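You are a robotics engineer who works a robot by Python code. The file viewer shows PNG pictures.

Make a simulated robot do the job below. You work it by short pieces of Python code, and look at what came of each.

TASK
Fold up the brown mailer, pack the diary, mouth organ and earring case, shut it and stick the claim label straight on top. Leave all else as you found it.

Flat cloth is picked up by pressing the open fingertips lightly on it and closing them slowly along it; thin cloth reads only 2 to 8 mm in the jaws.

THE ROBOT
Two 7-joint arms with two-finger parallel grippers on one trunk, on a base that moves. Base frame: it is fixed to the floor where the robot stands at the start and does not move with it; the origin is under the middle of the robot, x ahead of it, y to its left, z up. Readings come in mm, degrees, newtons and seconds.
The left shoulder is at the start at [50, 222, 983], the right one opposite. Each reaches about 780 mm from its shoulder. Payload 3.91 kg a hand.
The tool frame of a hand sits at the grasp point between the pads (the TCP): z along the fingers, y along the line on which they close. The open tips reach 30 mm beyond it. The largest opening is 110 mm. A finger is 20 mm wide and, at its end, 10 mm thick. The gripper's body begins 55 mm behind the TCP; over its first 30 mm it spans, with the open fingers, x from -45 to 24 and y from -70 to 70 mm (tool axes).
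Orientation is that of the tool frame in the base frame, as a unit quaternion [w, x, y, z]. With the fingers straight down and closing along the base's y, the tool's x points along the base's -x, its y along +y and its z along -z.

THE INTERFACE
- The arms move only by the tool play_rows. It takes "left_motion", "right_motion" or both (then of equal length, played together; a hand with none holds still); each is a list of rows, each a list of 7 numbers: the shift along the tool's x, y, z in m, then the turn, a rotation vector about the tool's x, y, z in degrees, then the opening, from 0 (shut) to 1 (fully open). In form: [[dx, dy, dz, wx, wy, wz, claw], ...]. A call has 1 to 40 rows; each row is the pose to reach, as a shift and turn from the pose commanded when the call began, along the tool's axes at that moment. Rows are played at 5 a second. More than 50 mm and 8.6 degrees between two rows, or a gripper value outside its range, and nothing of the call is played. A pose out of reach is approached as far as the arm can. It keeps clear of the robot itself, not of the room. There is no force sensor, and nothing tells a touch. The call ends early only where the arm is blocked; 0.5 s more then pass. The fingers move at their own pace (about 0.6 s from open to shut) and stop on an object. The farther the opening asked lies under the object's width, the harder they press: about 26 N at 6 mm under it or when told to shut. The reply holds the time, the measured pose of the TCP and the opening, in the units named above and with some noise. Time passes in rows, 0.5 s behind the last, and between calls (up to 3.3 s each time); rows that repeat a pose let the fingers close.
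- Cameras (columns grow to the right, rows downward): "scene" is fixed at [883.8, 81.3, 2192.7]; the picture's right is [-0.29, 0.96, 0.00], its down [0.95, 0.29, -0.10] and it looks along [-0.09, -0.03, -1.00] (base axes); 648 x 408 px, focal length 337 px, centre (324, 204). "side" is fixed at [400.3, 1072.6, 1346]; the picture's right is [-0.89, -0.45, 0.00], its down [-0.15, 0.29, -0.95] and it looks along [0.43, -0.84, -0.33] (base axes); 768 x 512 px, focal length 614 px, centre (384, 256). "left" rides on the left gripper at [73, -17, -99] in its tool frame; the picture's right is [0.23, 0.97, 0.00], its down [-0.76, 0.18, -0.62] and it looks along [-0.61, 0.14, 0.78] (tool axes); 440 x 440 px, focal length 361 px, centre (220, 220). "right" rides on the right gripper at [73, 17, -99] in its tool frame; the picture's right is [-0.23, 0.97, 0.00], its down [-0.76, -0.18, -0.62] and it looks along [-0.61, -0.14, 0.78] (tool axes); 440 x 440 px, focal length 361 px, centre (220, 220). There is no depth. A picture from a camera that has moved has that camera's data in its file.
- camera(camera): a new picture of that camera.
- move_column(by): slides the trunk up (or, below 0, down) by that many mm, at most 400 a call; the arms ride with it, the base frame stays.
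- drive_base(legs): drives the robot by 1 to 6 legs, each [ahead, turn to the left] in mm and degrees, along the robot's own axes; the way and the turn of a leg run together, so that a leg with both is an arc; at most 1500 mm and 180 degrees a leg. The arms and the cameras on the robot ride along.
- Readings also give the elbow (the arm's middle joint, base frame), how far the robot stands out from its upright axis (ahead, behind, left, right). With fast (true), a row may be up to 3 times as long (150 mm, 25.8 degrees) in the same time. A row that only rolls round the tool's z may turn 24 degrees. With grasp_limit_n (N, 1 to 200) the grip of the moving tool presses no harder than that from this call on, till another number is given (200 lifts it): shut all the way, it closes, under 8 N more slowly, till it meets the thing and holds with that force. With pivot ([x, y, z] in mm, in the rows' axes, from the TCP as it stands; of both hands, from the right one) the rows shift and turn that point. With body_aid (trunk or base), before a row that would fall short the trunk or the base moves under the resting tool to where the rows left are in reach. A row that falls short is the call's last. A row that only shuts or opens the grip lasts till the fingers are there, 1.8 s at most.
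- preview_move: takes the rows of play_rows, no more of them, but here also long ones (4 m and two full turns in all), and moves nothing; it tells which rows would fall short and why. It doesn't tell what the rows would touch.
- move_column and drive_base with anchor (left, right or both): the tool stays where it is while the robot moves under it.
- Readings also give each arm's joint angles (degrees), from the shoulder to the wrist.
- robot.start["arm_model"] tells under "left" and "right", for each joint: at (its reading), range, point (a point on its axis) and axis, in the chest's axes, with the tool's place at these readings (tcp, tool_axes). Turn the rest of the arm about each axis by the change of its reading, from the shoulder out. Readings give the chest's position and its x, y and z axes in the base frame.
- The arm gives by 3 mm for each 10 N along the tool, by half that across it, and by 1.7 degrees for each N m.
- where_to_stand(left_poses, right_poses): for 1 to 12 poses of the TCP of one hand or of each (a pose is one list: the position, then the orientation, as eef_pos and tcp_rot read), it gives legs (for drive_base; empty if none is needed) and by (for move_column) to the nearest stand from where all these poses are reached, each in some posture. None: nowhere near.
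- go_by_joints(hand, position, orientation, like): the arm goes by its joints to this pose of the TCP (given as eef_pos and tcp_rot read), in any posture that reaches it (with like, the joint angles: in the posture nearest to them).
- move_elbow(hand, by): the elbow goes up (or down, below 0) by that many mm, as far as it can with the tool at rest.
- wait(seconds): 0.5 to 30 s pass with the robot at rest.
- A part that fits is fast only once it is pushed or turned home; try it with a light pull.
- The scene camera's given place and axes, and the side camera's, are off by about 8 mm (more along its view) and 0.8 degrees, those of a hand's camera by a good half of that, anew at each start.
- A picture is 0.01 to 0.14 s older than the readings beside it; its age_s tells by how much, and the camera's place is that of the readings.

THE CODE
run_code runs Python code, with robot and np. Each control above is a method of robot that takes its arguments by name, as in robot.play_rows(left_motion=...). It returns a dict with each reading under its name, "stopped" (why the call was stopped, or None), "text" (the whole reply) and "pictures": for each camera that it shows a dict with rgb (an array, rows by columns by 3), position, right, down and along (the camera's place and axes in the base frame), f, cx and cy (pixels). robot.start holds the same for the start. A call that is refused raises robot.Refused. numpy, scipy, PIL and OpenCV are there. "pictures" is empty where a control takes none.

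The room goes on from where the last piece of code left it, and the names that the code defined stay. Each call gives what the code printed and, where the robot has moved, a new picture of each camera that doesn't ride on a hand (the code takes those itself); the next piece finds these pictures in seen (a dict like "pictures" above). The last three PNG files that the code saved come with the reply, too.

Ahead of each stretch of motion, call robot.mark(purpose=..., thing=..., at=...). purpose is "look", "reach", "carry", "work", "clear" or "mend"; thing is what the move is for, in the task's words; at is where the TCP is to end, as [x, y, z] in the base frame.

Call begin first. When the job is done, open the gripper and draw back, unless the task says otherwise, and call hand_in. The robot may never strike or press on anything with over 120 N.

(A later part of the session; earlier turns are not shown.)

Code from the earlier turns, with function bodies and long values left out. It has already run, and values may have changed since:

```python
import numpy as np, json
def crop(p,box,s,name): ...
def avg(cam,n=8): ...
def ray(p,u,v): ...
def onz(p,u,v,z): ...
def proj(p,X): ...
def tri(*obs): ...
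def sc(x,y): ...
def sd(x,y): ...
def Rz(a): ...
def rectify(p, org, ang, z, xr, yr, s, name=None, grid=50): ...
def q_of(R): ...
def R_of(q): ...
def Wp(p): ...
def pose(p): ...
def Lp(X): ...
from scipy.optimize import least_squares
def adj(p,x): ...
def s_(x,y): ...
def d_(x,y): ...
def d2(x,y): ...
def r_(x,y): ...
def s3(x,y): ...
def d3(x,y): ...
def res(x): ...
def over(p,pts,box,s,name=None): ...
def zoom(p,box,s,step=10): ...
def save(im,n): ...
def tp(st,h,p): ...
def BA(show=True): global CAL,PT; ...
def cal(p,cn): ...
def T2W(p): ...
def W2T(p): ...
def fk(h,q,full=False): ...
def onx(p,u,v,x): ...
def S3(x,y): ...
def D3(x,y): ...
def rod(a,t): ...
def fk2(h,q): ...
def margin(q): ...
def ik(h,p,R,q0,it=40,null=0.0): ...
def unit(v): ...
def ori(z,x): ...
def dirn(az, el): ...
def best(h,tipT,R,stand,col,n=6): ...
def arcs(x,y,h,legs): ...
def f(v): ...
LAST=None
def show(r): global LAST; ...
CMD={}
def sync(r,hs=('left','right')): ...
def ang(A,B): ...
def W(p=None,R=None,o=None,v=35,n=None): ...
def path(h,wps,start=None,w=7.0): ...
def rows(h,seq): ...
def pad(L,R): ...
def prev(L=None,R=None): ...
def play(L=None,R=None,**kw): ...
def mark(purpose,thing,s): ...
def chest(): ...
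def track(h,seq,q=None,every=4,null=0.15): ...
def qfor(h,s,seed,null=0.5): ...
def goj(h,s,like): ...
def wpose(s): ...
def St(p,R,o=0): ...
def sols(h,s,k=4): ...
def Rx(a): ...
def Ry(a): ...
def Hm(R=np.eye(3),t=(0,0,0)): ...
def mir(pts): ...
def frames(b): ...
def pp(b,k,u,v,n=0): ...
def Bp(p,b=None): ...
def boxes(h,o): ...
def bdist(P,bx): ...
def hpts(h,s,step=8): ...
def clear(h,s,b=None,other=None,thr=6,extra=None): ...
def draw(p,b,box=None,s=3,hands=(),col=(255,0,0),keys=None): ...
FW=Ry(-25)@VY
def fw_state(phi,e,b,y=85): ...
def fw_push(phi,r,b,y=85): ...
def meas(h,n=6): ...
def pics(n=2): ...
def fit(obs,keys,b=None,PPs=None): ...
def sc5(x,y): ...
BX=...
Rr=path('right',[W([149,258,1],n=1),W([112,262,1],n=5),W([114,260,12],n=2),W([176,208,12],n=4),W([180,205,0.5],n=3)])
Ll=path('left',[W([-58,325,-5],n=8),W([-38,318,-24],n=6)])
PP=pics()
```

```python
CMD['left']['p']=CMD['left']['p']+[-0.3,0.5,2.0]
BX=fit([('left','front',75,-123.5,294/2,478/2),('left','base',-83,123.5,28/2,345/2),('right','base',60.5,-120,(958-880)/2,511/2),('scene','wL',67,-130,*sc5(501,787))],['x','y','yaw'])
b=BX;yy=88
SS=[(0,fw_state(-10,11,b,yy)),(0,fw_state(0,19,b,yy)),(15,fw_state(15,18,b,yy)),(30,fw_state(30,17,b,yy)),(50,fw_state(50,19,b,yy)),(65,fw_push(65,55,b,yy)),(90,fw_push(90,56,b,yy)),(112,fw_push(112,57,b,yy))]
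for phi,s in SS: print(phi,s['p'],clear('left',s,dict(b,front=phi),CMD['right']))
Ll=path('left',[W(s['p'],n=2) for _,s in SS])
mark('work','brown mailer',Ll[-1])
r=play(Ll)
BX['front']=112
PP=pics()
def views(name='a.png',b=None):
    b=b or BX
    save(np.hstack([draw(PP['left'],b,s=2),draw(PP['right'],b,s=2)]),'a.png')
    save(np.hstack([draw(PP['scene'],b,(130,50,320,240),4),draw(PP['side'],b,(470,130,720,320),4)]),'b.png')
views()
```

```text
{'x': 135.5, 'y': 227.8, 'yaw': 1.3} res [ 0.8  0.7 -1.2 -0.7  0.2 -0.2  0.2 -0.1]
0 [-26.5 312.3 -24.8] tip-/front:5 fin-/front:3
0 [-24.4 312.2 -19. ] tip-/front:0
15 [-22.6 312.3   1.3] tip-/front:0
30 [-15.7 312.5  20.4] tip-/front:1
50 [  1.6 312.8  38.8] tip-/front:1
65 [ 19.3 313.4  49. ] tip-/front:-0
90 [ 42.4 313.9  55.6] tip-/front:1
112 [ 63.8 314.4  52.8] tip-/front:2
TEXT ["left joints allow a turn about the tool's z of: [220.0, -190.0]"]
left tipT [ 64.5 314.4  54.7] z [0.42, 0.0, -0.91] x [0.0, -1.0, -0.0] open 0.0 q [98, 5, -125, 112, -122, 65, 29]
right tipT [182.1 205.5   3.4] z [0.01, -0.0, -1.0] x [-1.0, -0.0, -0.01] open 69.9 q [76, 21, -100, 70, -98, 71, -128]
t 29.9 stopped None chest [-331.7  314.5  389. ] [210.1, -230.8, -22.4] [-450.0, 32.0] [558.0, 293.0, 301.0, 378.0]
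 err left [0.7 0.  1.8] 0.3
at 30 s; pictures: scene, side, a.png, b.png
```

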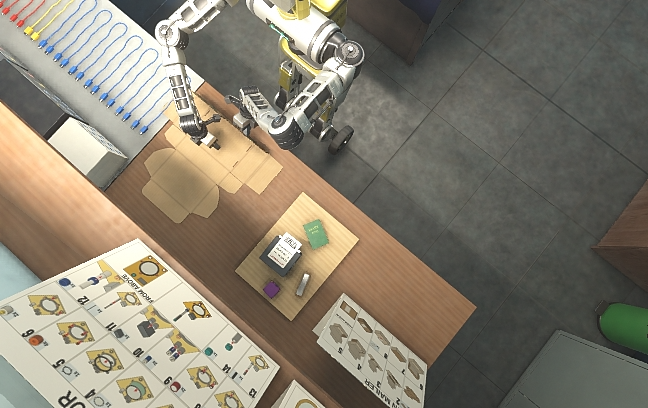

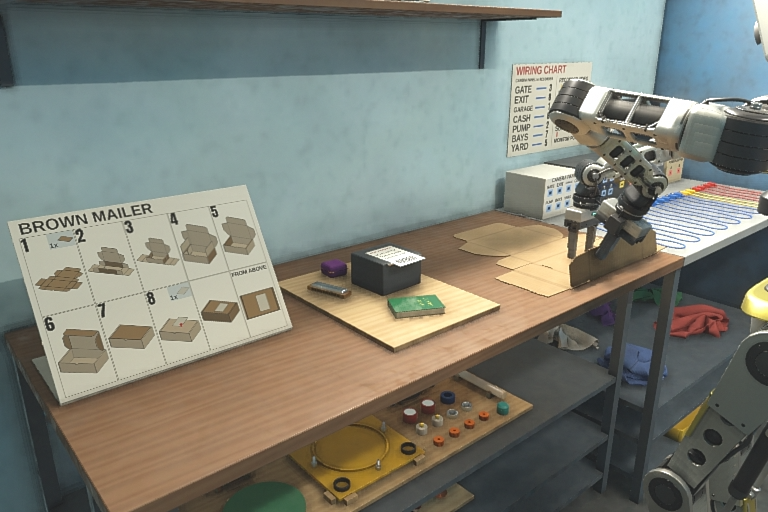

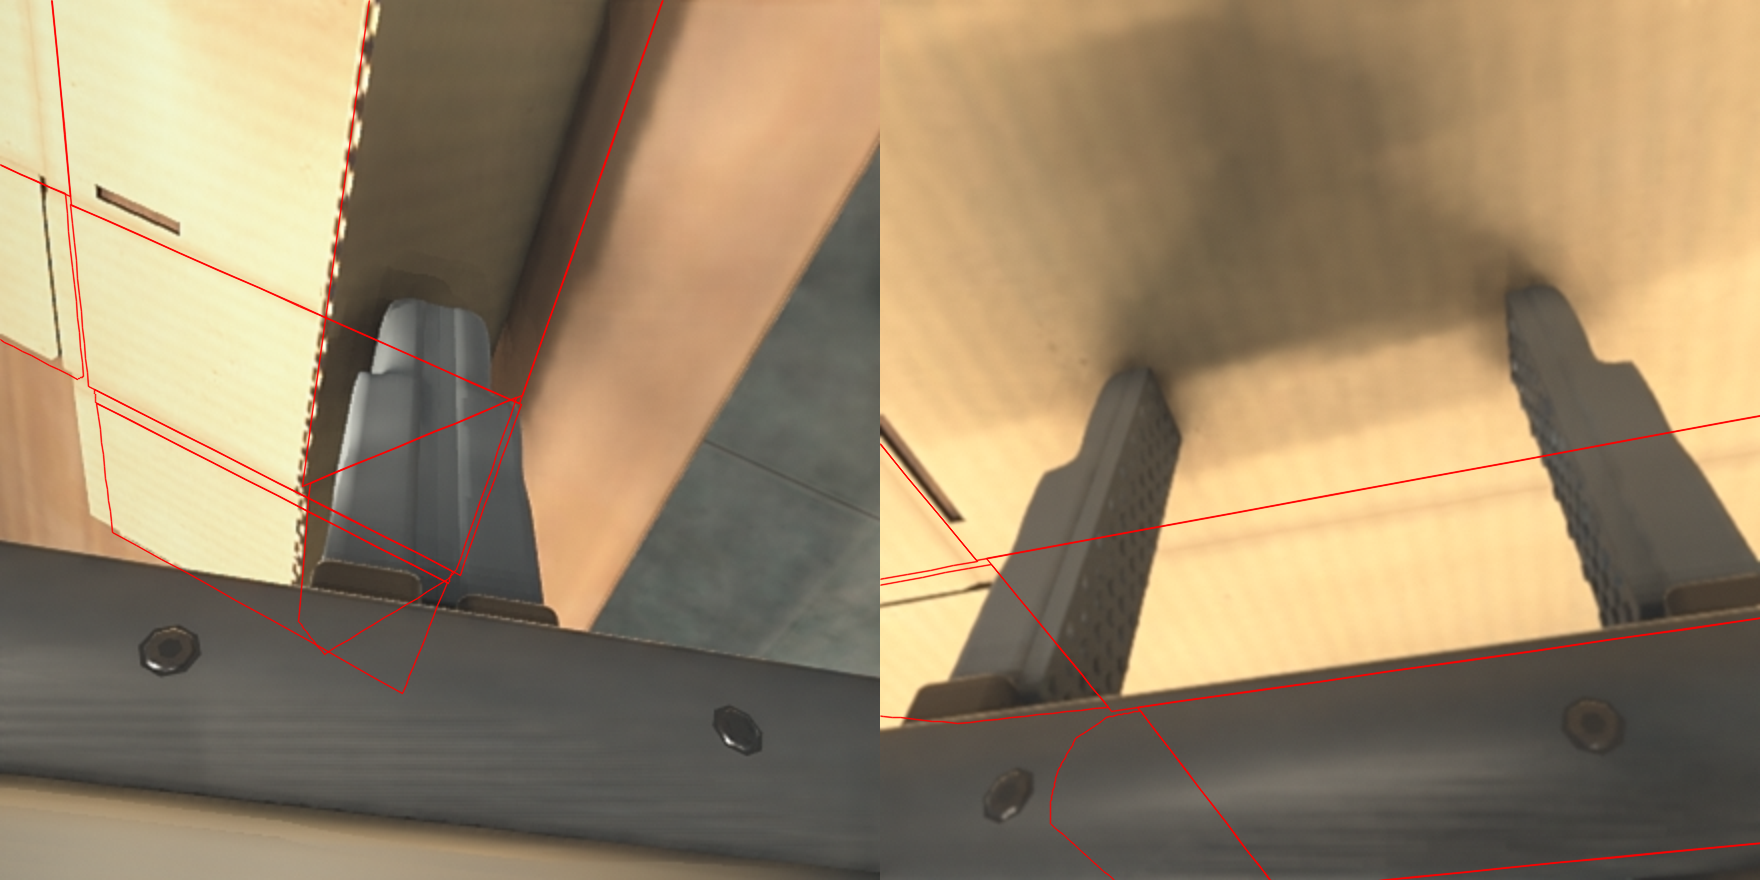

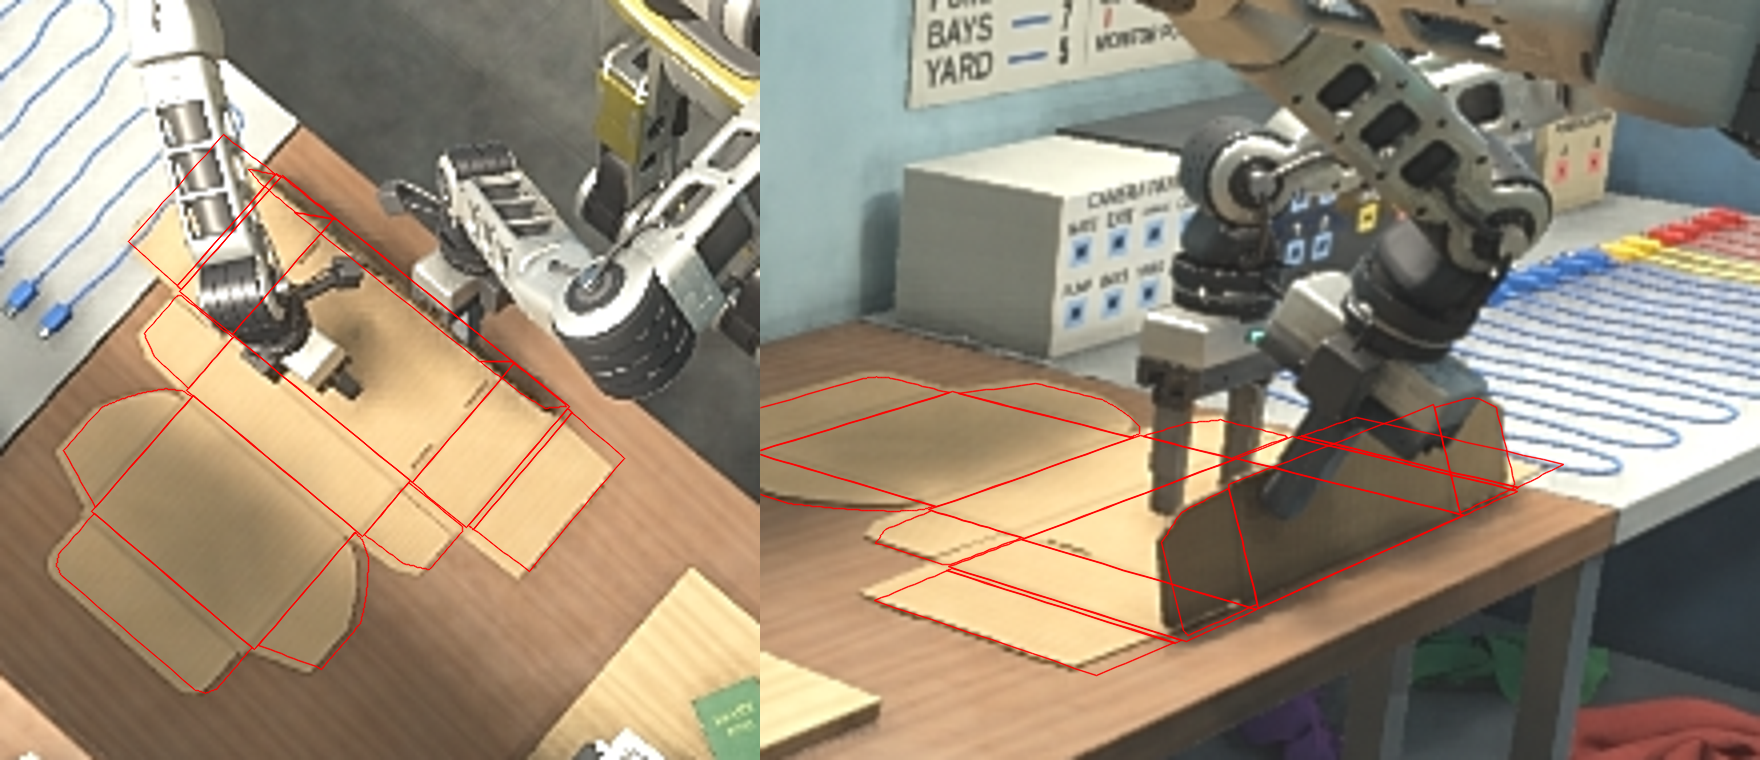

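```python
def sc4(x,y): return 130+x/4,50+y/4
def sd4(x,y): return 470+(x-760)/4,130+y/4
BX=fit([('left','base',83,123.5,43/2,178/2),('left','inL',73.5,-76.5,90/2,515/2),('right','base',60.5,-120,(955-880)/2,520/2),('left','front',75,-123.5,303/2,483/2),('side','eFL',77,3,*sd4(1163,630)),('side','eFL',77,58,*sd4(1159,547))],['x','y','yaw','front'])
Ll=path('left',[W([45,314,62],n=2),W([25,314,72],n=2)])
mark('clear','brown mailer',Ll[-1])
r=play(Ll)
PP=pics();views()
```

```text
{'x': 143.7, 'y': 225.1, 'yaw': 0.7, 'front': 103.2} res [ 0.1 -0.9  0.6  0.6 -0.4  0.4 -1.5  1.7  2.   0.   0.4 -2.7]
TEXT ["left joints allow a turn about the tool's z of: [150.0, -180.0]"]
left tipT [ 26.4 313.6  72.2] z [0.42, 0.0, -0.91] x [0.0, -1.0, 0.0] open 0.0 q [100, 4, -122, 119, -122, 70, 35]
right tipT [181.9 205.6   3.4] z [0.01, -0.0, -1.0] x [-1.0, -0.0, -0.01] open 69.9 q [76, 21, -100, 70, -98, 71, -128]
t 31.2 stopped None chest [-331.3  314.3  389. ] [210.1, -230.8, -22.4] [-450.0, 32.0] [558.0, 293.0, 300.0, 378.0]
 err left [ 1.4 -0.4  0.2] 0.0
at 31 s; pictures: scene, side, a.png, b.png
```

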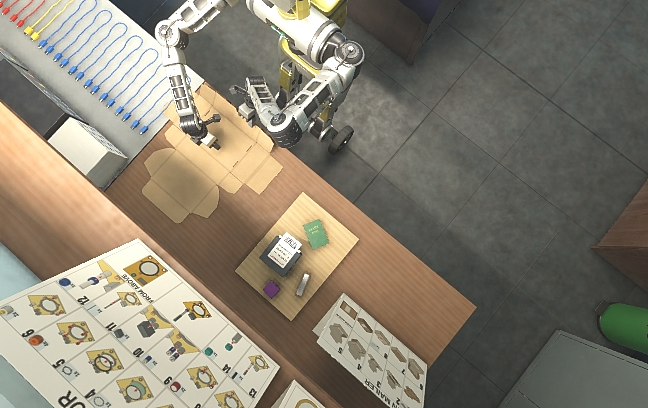

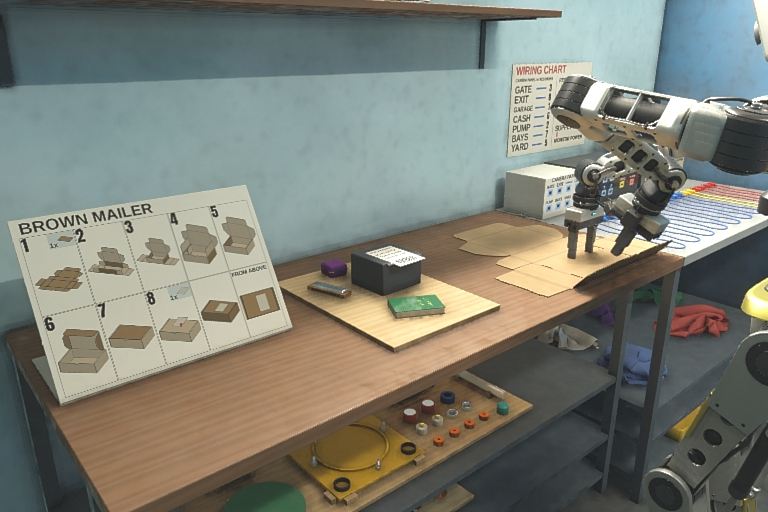

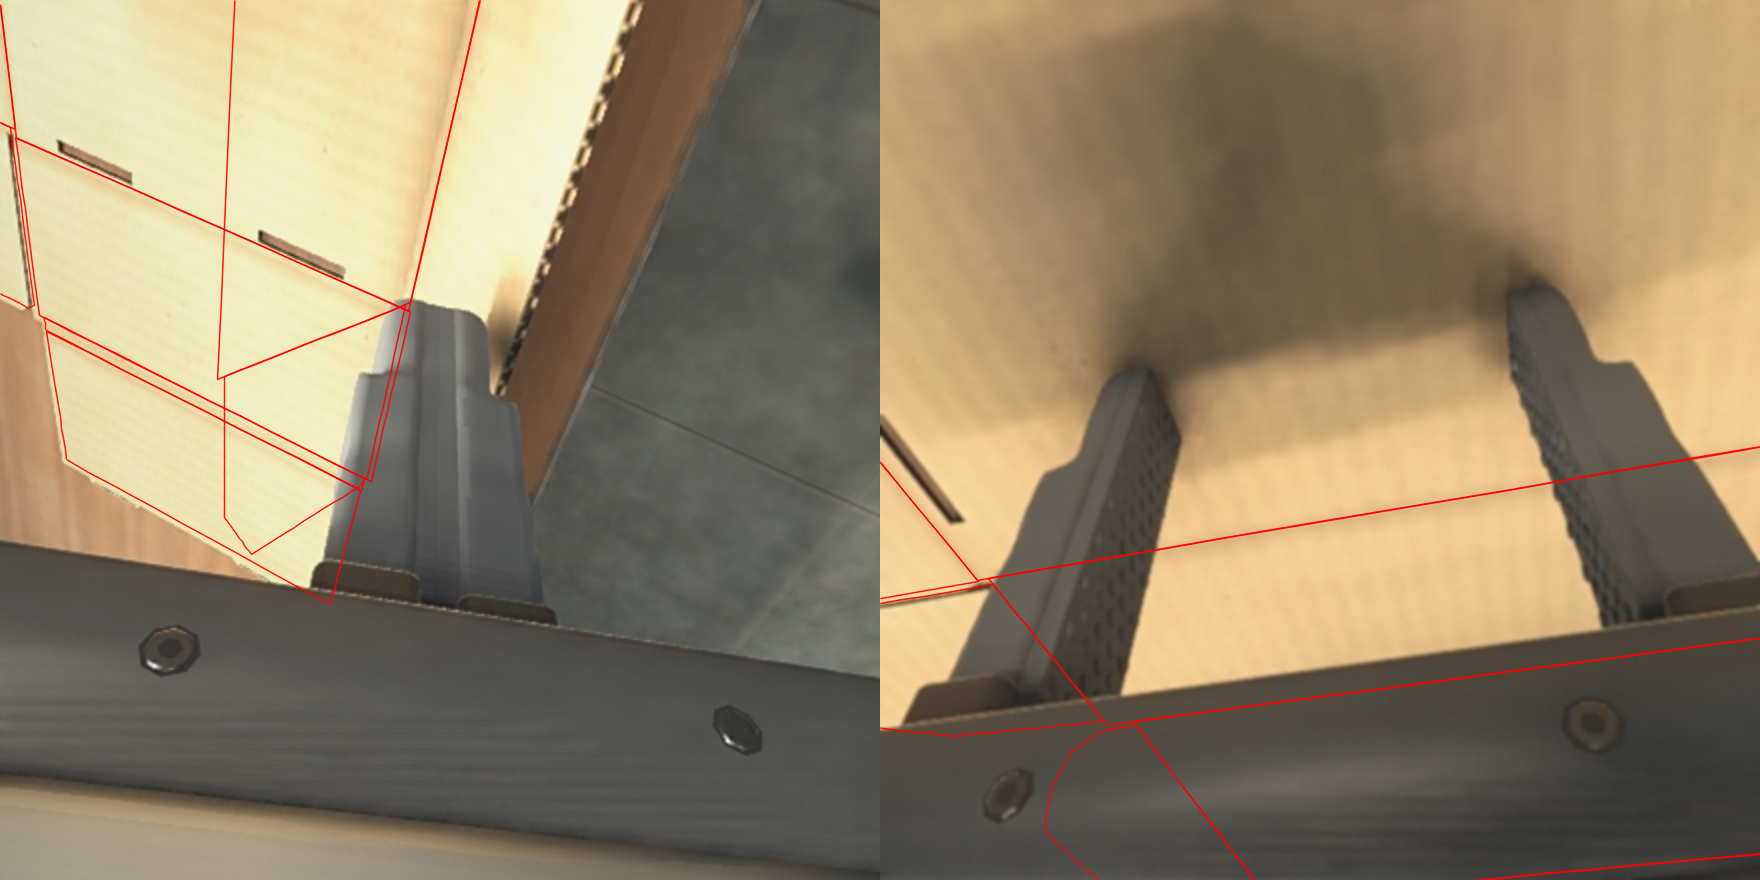

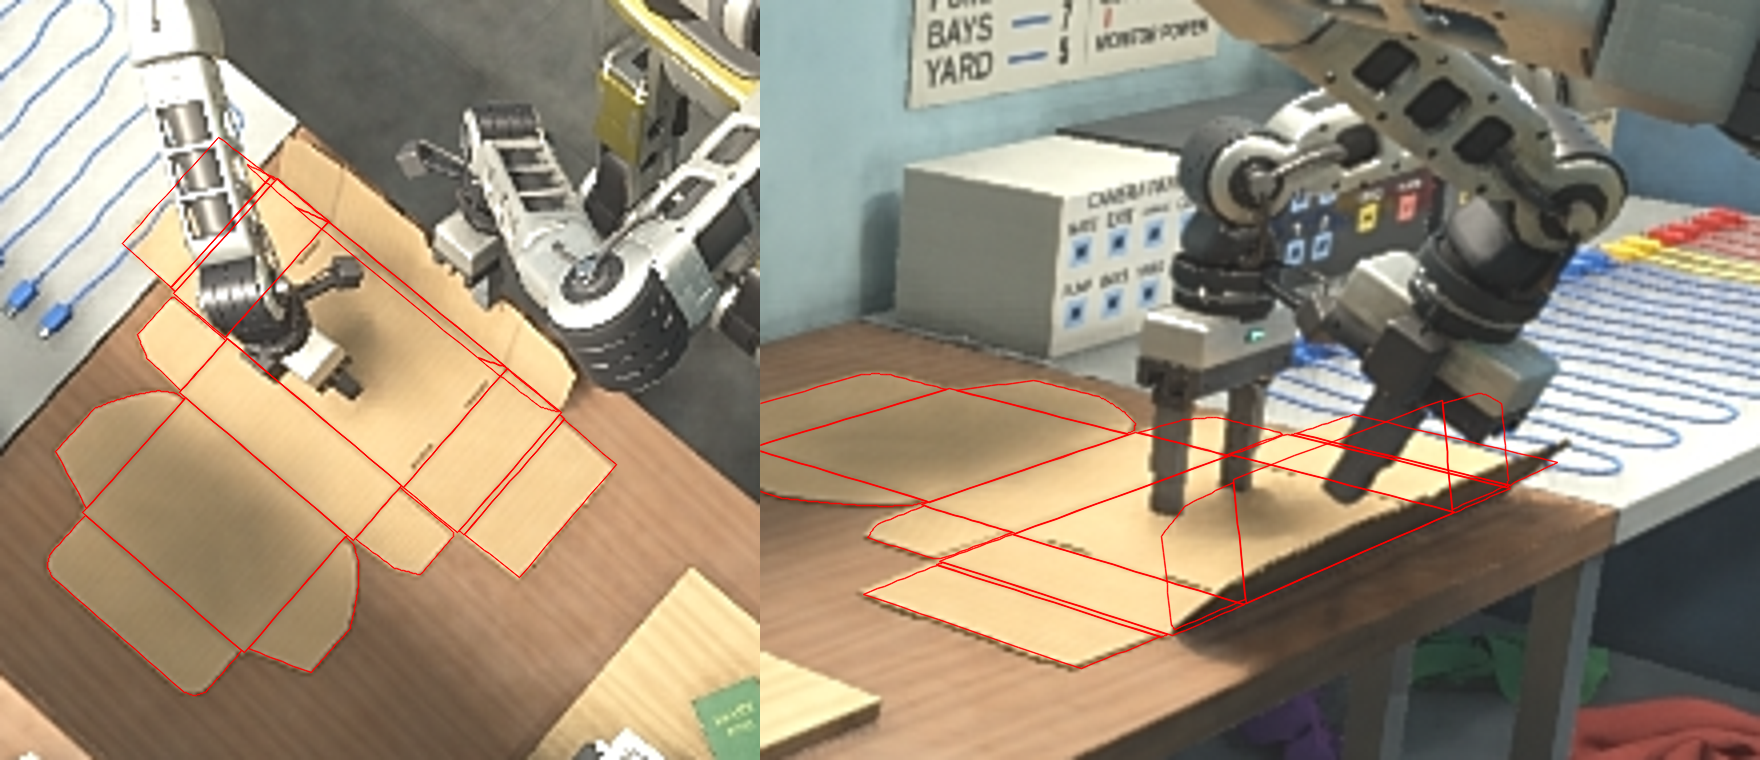

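```python
BX=fit([('left','base',83,123.5,11/2,135/2),('left','inL',73.5,-76.5,66/2,460/2),('right','base',60.5,-120,(955-880)/2,520/2),('left','base',-27,120,259/2,236/2),('left','base',-60.5,120,345/2,273/2),('side','eFL',77,3,*sd4(1173,632)),('side','eFR',52,-70,*sd4(1569,441)),('scene','eFR',77,-58,*sc4(288,143)),('scene','eFL',77,58,*sc4(576,377))],['x','y','yaw','front'],dict(BX,front=45))
views()
```

```text
{'x': 144.0, 'y': 227.1, 'yaw': 0.3, 'front': 48.3} res [-0.4 -0.9 -1.2  0.3  1.1  0.1  0.9 -0.3  1.1  0.2 -0.8 -0.1  0.4 -1.   0.1 -2.1  0.6 -0.3]
at 31 s; pictures: a.png, b.png
```

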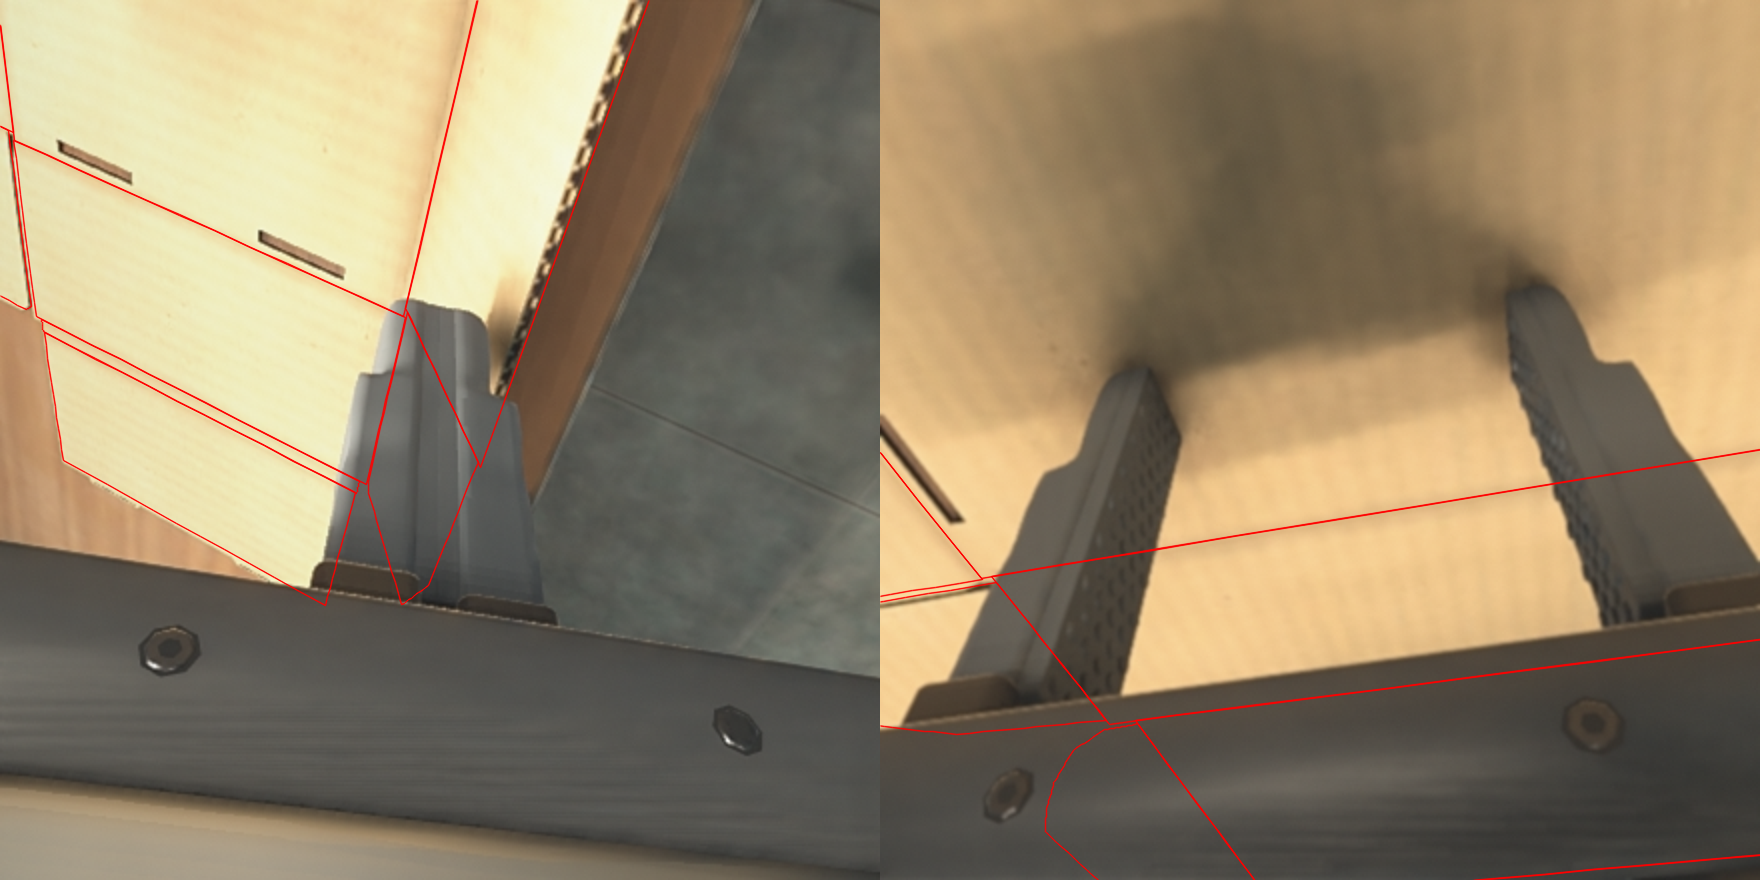

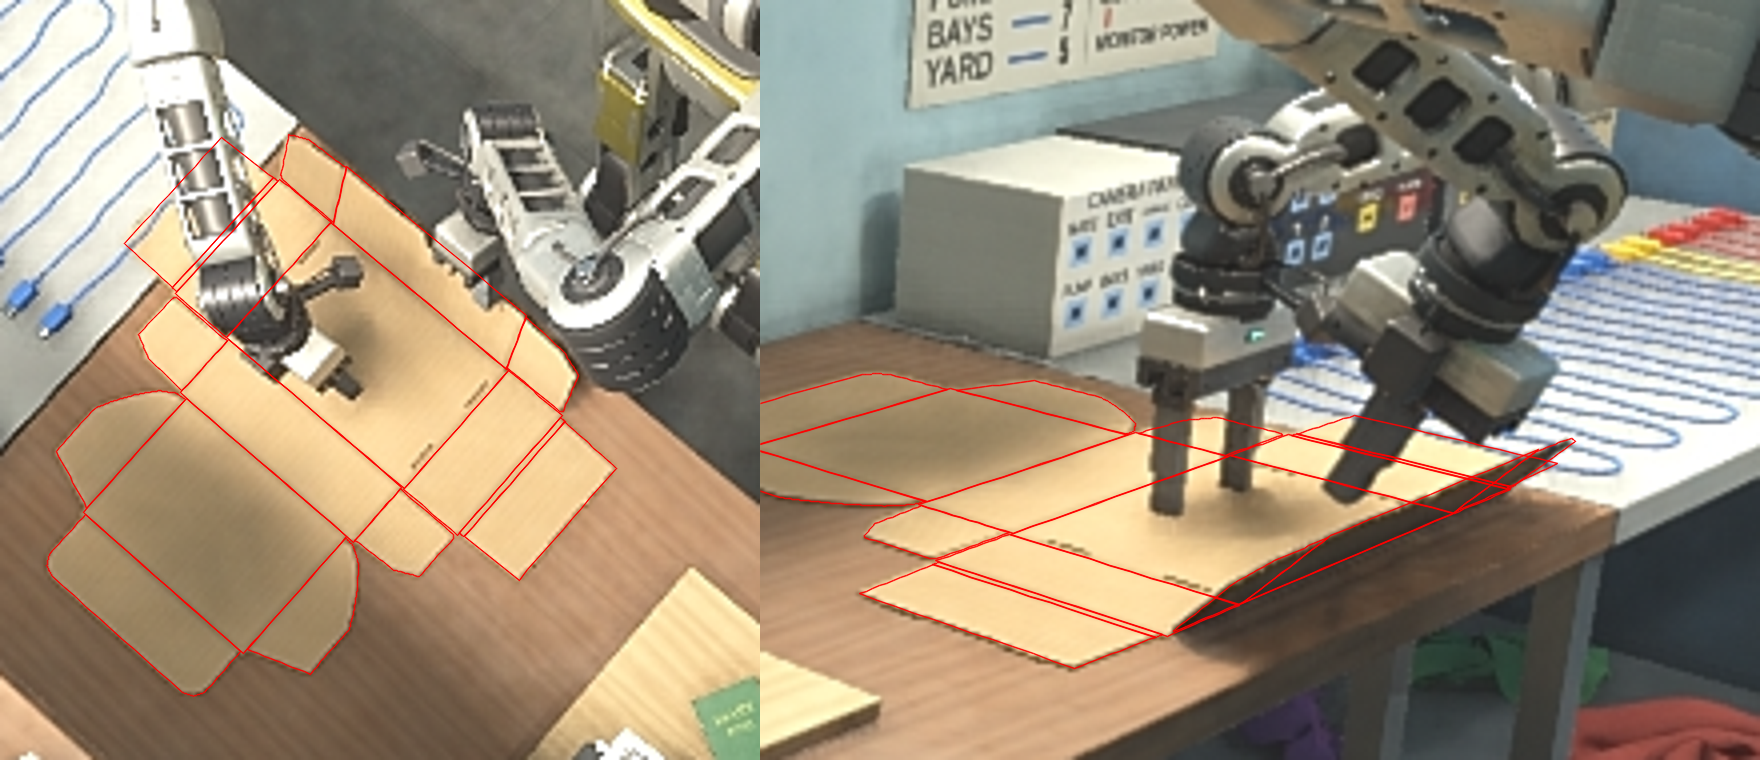

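```python
def tipc(o,finger=None):
    pts=[]
    for s in ([1,-1] if finger is None else [finger]):
        for x in(-10,10):
            pts+=[(x,s*o/2,-0.5),(x,s*(o/2+6.5),0),(x,s*(o/2+8.5),-3),(x,s*(o/2+9),-12)]
    return np.array(pts,float)
def touch(b,k,u,v,R,o=0,finger=None,side=-1,gap=0):
    # fingertip against panel k (side -1: outer face), tip centre over (u,v)
    M=frames(b)[k];n=M[:3,2]*side;C=tipc(o,finger);c=C[C[:,2]>-1].mean(0);Cw=(C-c)@R.T
    d=-(Cw@n).min()
    return St((M@[u,v,0,1])[:3]+n*(d+0.9+gap)-R@c,R,o)
print(FW[:,1])
b=BX;FW2=Rx(-20)@FW
SS=[]
for phi,R,r_ in[(48,FW,52),(65,Rx(-5)@FW,54),(90,Rx(-12)@FW,55),(120,FW2,55),(148,FW2,55)]:
    s=touch(dict(b,front=phi),'front',r_,-88,R,46,1,gap=3 if phi==48 else 0);SS.append(s);print(phi,s['p'],clear('left',s,dict(b,front=phi),CMD['right']))
track('left',SS,every=1)
```

```text
[-0.9  0.  -0.4]
48 [ 45.4 314.5  48.1] tip+/front:-3 fin+/front:3
65 [ 58.6 315.5  61.3] tip+/front:1 fin+/front:5
90 [ 81.7 316.9  69. ] tip+/front:1
120 [109.2 318.5  63.4] tip+/front:1
148 [130.  318.6  46.2] tip+/front:1
  left 0 [  95.    6. -124.  114. -125.   69.   31.] m 23 e 0.0
  left 1 [  95.   12. -121.  116. -128.   66.   29.] m 26 e 0.0
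  left 2 [  93.   19. -119.  115. -131.   60.   26.] m 28 e 0.0
  left 3 [  89.   25. -117.  112. -135.   50.   23.] m 29 e 0.0
  left 4 [  86.   24. -116.  106. -134.   47.   18.] m 30 e 0.0
at 31 s; pictures: none, as the robot has not moved
```

```python
SS[0]=touch(dict(b,front=48),'front',52,-88,FW,46,1,gap=8)
s_up=St(SS[0]['p']-22*FW[:,2]+[0,0,3],FW,46);print(s_up['p'],clear('left',s_up,b))
Ll=path('left',[W(s_up['p'],FW,46,n=3),W(SS[0]['p'],n=2)]+[W(s['p'],s['R'],n=2 if i<2 else 3) for i,s in enumerate(SS[1:])])
mark('work','brown mailer',Ll[-1])
r=play(Ll)
BX['front']=148
PP=pics();views()
```

```text
[ 32.4 314.5  67.7] tip+/front:1
TEXT ["left joints allow a turn about the tool's z of: [230.0, -210.0]"]
left tipT [128.7 317.1  45.7] z [0.42, -0.31, -0.85] x [-0.01, -0.94, 0.34] open 46.1 q [93, 20, -125, 106, -135, 41, 27]
right tipT [179.7 205.7   5.3] z [0.0, 0.0, -1.0] x [-1.0, -0.0, -0.0] open 69.8 q [76, 21, -100, 70, -98, 71, -128]
t 35.2 stopped None chest [-330.4  313.8  394.9] [210.1, -230.8, -22.4] [-450.0, 32.0] [557.0, 293.0, 376.0, 378.0]
 err left [-1.3 -1.5 -0.5] 0.4
at 35 s; pictures: scene, side, a.png, b.png
```

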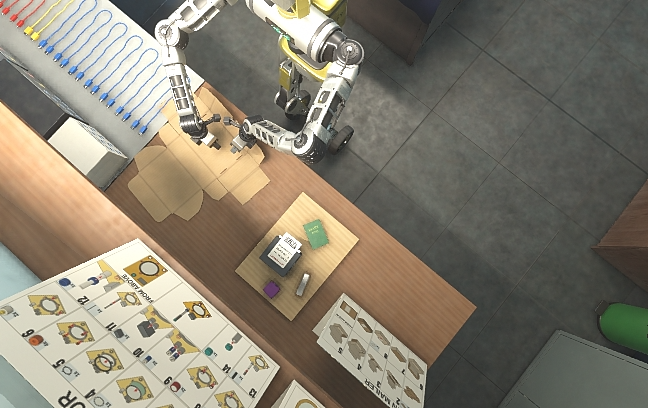

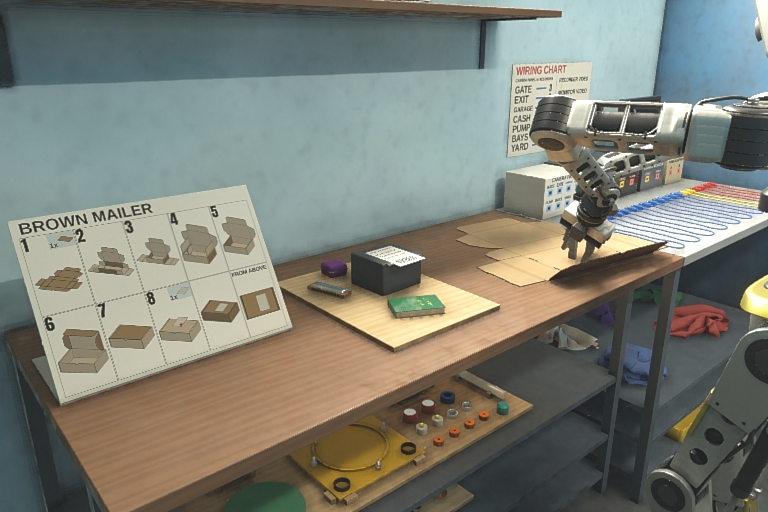

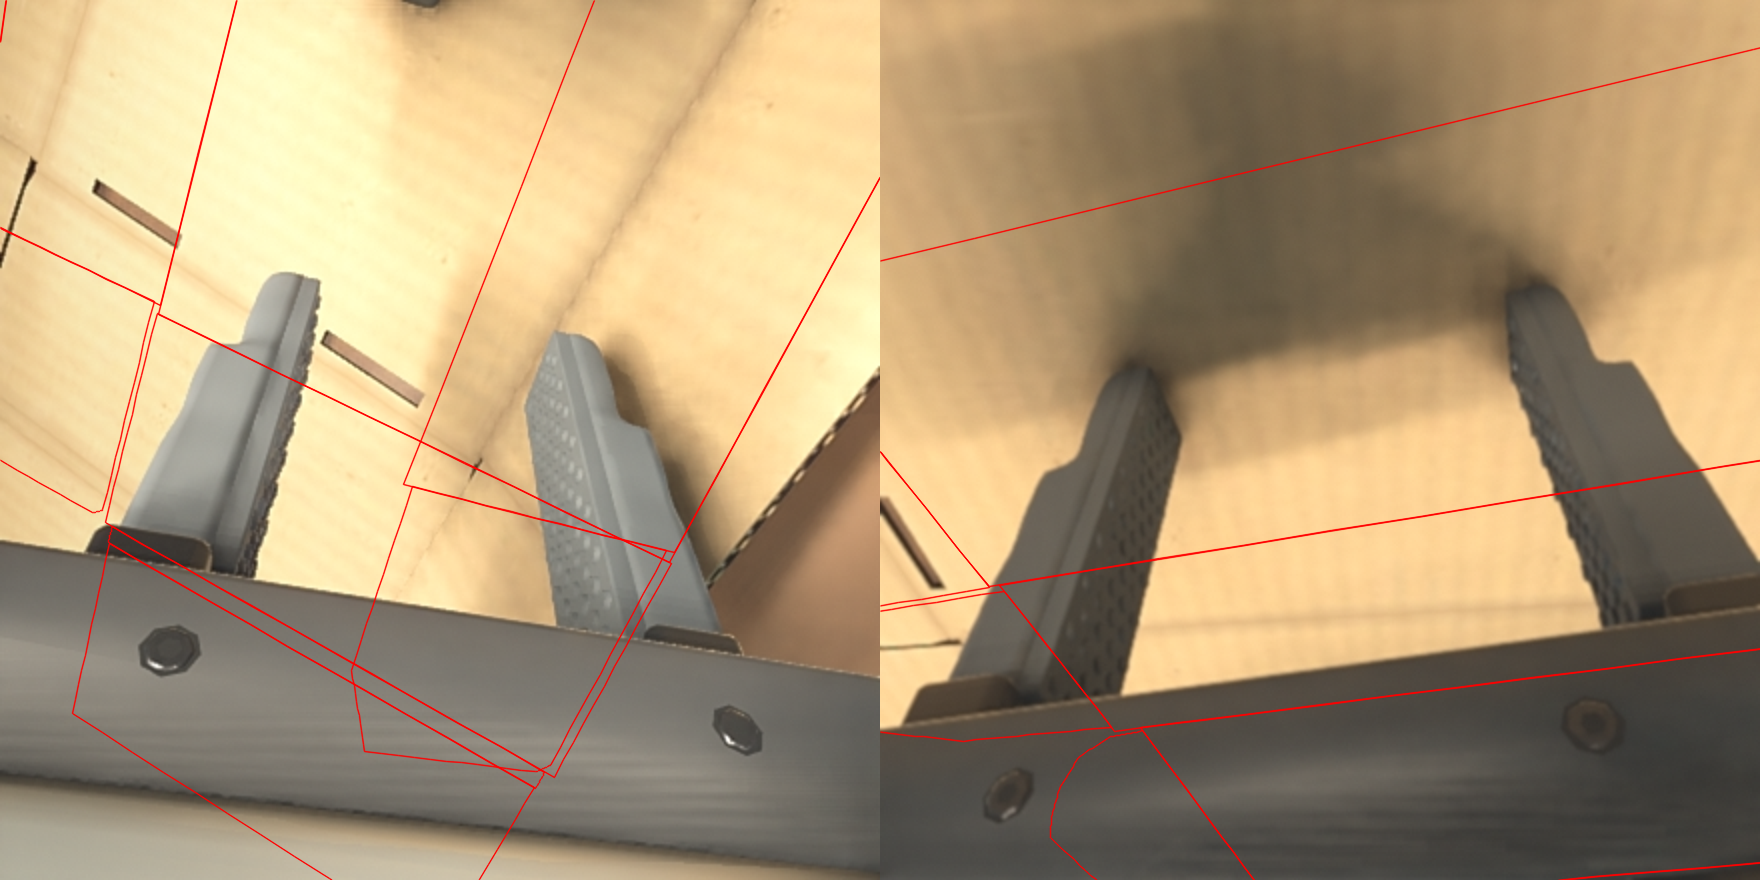

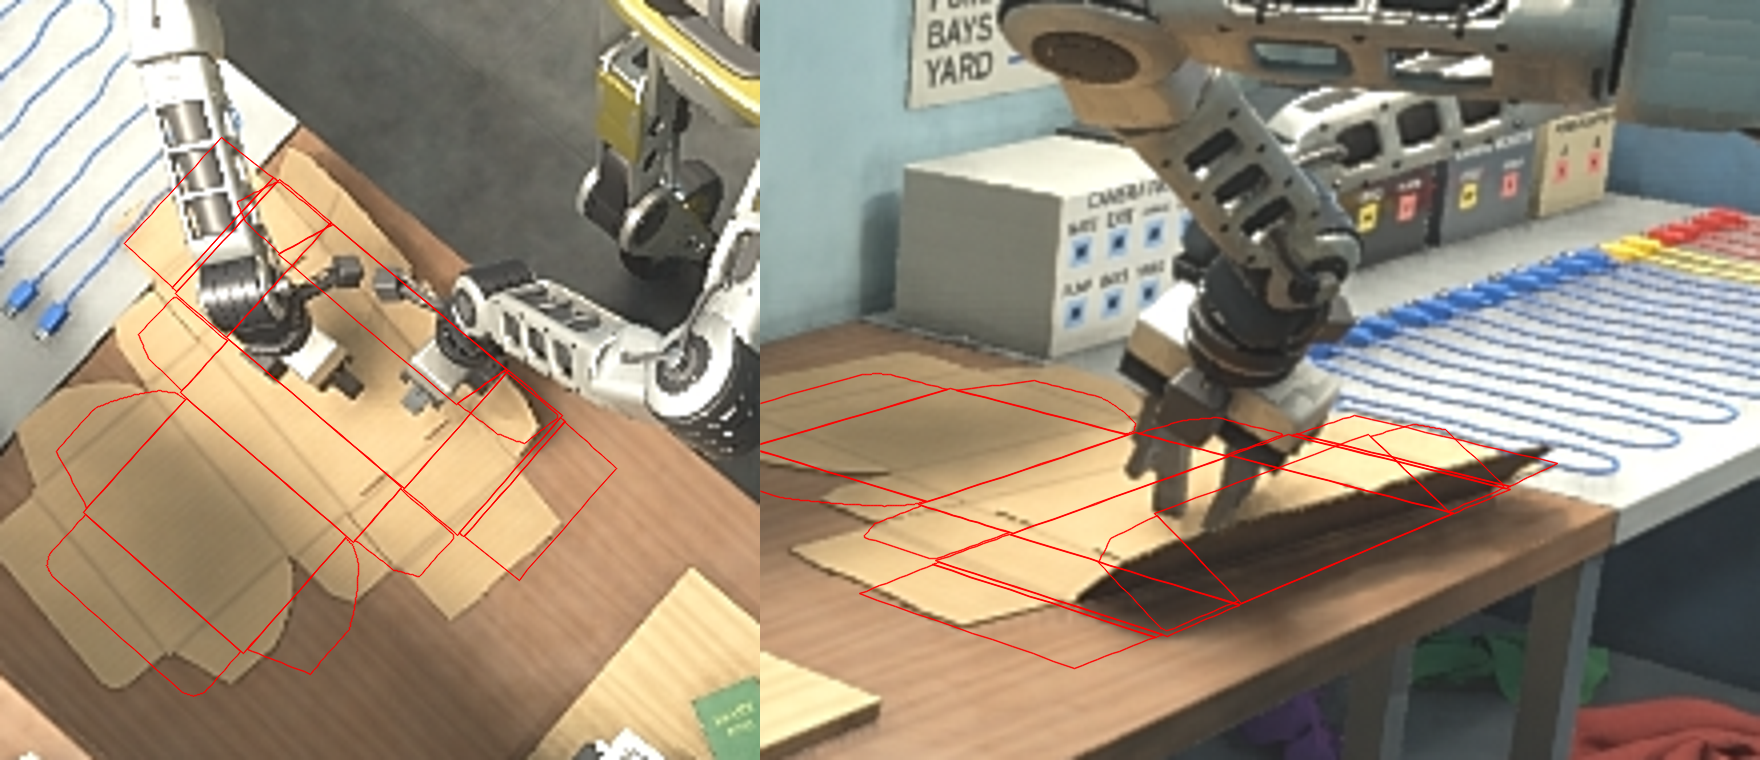

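```python
BX=fit([('left','base',83,123.5,33/2,160/2),('right','base',60.5,-120,(936-880)/2,587/2),('left','base',60.5,120,95/2,187/2),('left','base',-27,120,323/2,338/2),('left','base',-60.5,120,421/2,401/2),('side','eFL',77,3,*sd4(1076,601)),('side','eFR',52,-70,*sd4(1547,446)),('scene','eFR',77,-58,*sc4(280,158)),('scene','eFL',77,58,*sc4(536,427)),('scene','inL',73.5,-76.5,*sc4(452,621)),('scene','inL',73.5,76.5,*sc4(562,526))],['x','y','yaw','front'],dict(BX,front=48,yaw=-9,x=175))
views()
def pinch(b,k,u,v,o=0,lean=0,sy=1,flip=False):
    # pads on both faces of panel k, fingers pointing toward the hinge, tip at (u,v)
    M=frames(b)[k];eu,ev,n=M[:3,0],M[:3,1],M[:3,2]
    z=-(np.cos(np.radians(lean))*eu+np.sin(np.radians(lean))*ev);y=sy*n
    return St((M@[u,v,0,1])[:3],np.stack([np.cross(y,z),y,z],1),o)
q=np.array(LAST['left_joint angles'])
for lean in(0,-15):
  print('lean',lean)
  seq=[pinch(dict(BX,front=f,x=x,y=y,yaw=w),'front',48,-50,0,lean,-1) for f,x,y,w in[(50,BX['x'],BX['y'],BX['yaw']),(70,170,240,-8),(90,130,280,-4),(110,90,300,0),(130,70,310,0),(150,50,315,0),(120,45,315,0),(90,45,315,0)]]
  print(seq[0]['R'][:,0]);track('left',seq,every=1)
  print(clear('left',seq[5],dict(BX,front=150,x=50,y=315,yaw=0)))
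```

```text
{'x': 181.0, 'y': 215.6, 'yaw': -8.1, 'front': 46.1} res [ 0.1 -0.5  0.9  0.8 -0.9 -0.8  0.7  0.1  0.6  0.6 -0.7 -0.4  0.  -1.8  2.5 -3.1  0.7  0.1 -0.4 -0.   0.5 -0.7]
lean 0
[-0.1 -1.   0. ]
  left 0 [  87.    1. -126.  110. -147.   75.   33.] m 17 e 0.0
  left 1 [  92.    9. -120.  105. -118.   62.   10.] m 27 e 0.0
  left 2 [  92.   14. -117.  100.  -92.   64.   -8.] m 30 e 0.0
  left 3 [  87.   16. -113.   89.  -72.   73.  -23.] m 34 e 0.0
  left 4 [  79.   11. -111.   67.  -58.   88.  -39.] m 27 e 0.0
  left 5 [  69.   -2. -113.   34.  -49.  109.  -55.] m 6 e 0.0
  left 6 [  86.   17. -116.   90.  -64.   74.  -27.] m 31 e 0.0
  left 7 [  99.   16. -126.  121. -100.   57.   16.] m 21 e 0.0
tip+/front:-0 tip-/front:-0 fin+/front:0 fin-/front:-0
lean -15
[-0.3 -0.9  0.2]
  left 0 [  85.   14. -126.  115. -162.   60.   31.] m 2 e 0.0
  left 1 [  95.   17. -126.  110. -124.   42.   11.] m 21 e 0.0
  left 2 [  98.   21. -126.  105.  -86.   41.  -15.] m 21 e 0.0
  left 3 [  92.   23. -121.   95.  -62.   54.  -32.] m 26 e 0.0
  left 4 [  82.   19. -116.   74.  -47.   75.  -45.] m 31 e 0.0
  left 5 [  71.    9. -115.   47.  -37.   97.  -53.] m 18 e 0.0
  left 6 [  88.   26. -119.   95.  -57.   60.  -34.] m 28 e 0.0
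  left 7 [ 104.   24. -135.  127. -110.   37.   17.] m 12 e 0.0
tip+/front:-0 tip-/front:-0 fin+/front:-0 fin-/front:-0
at 35 s; pictures: a.png, b.png
```

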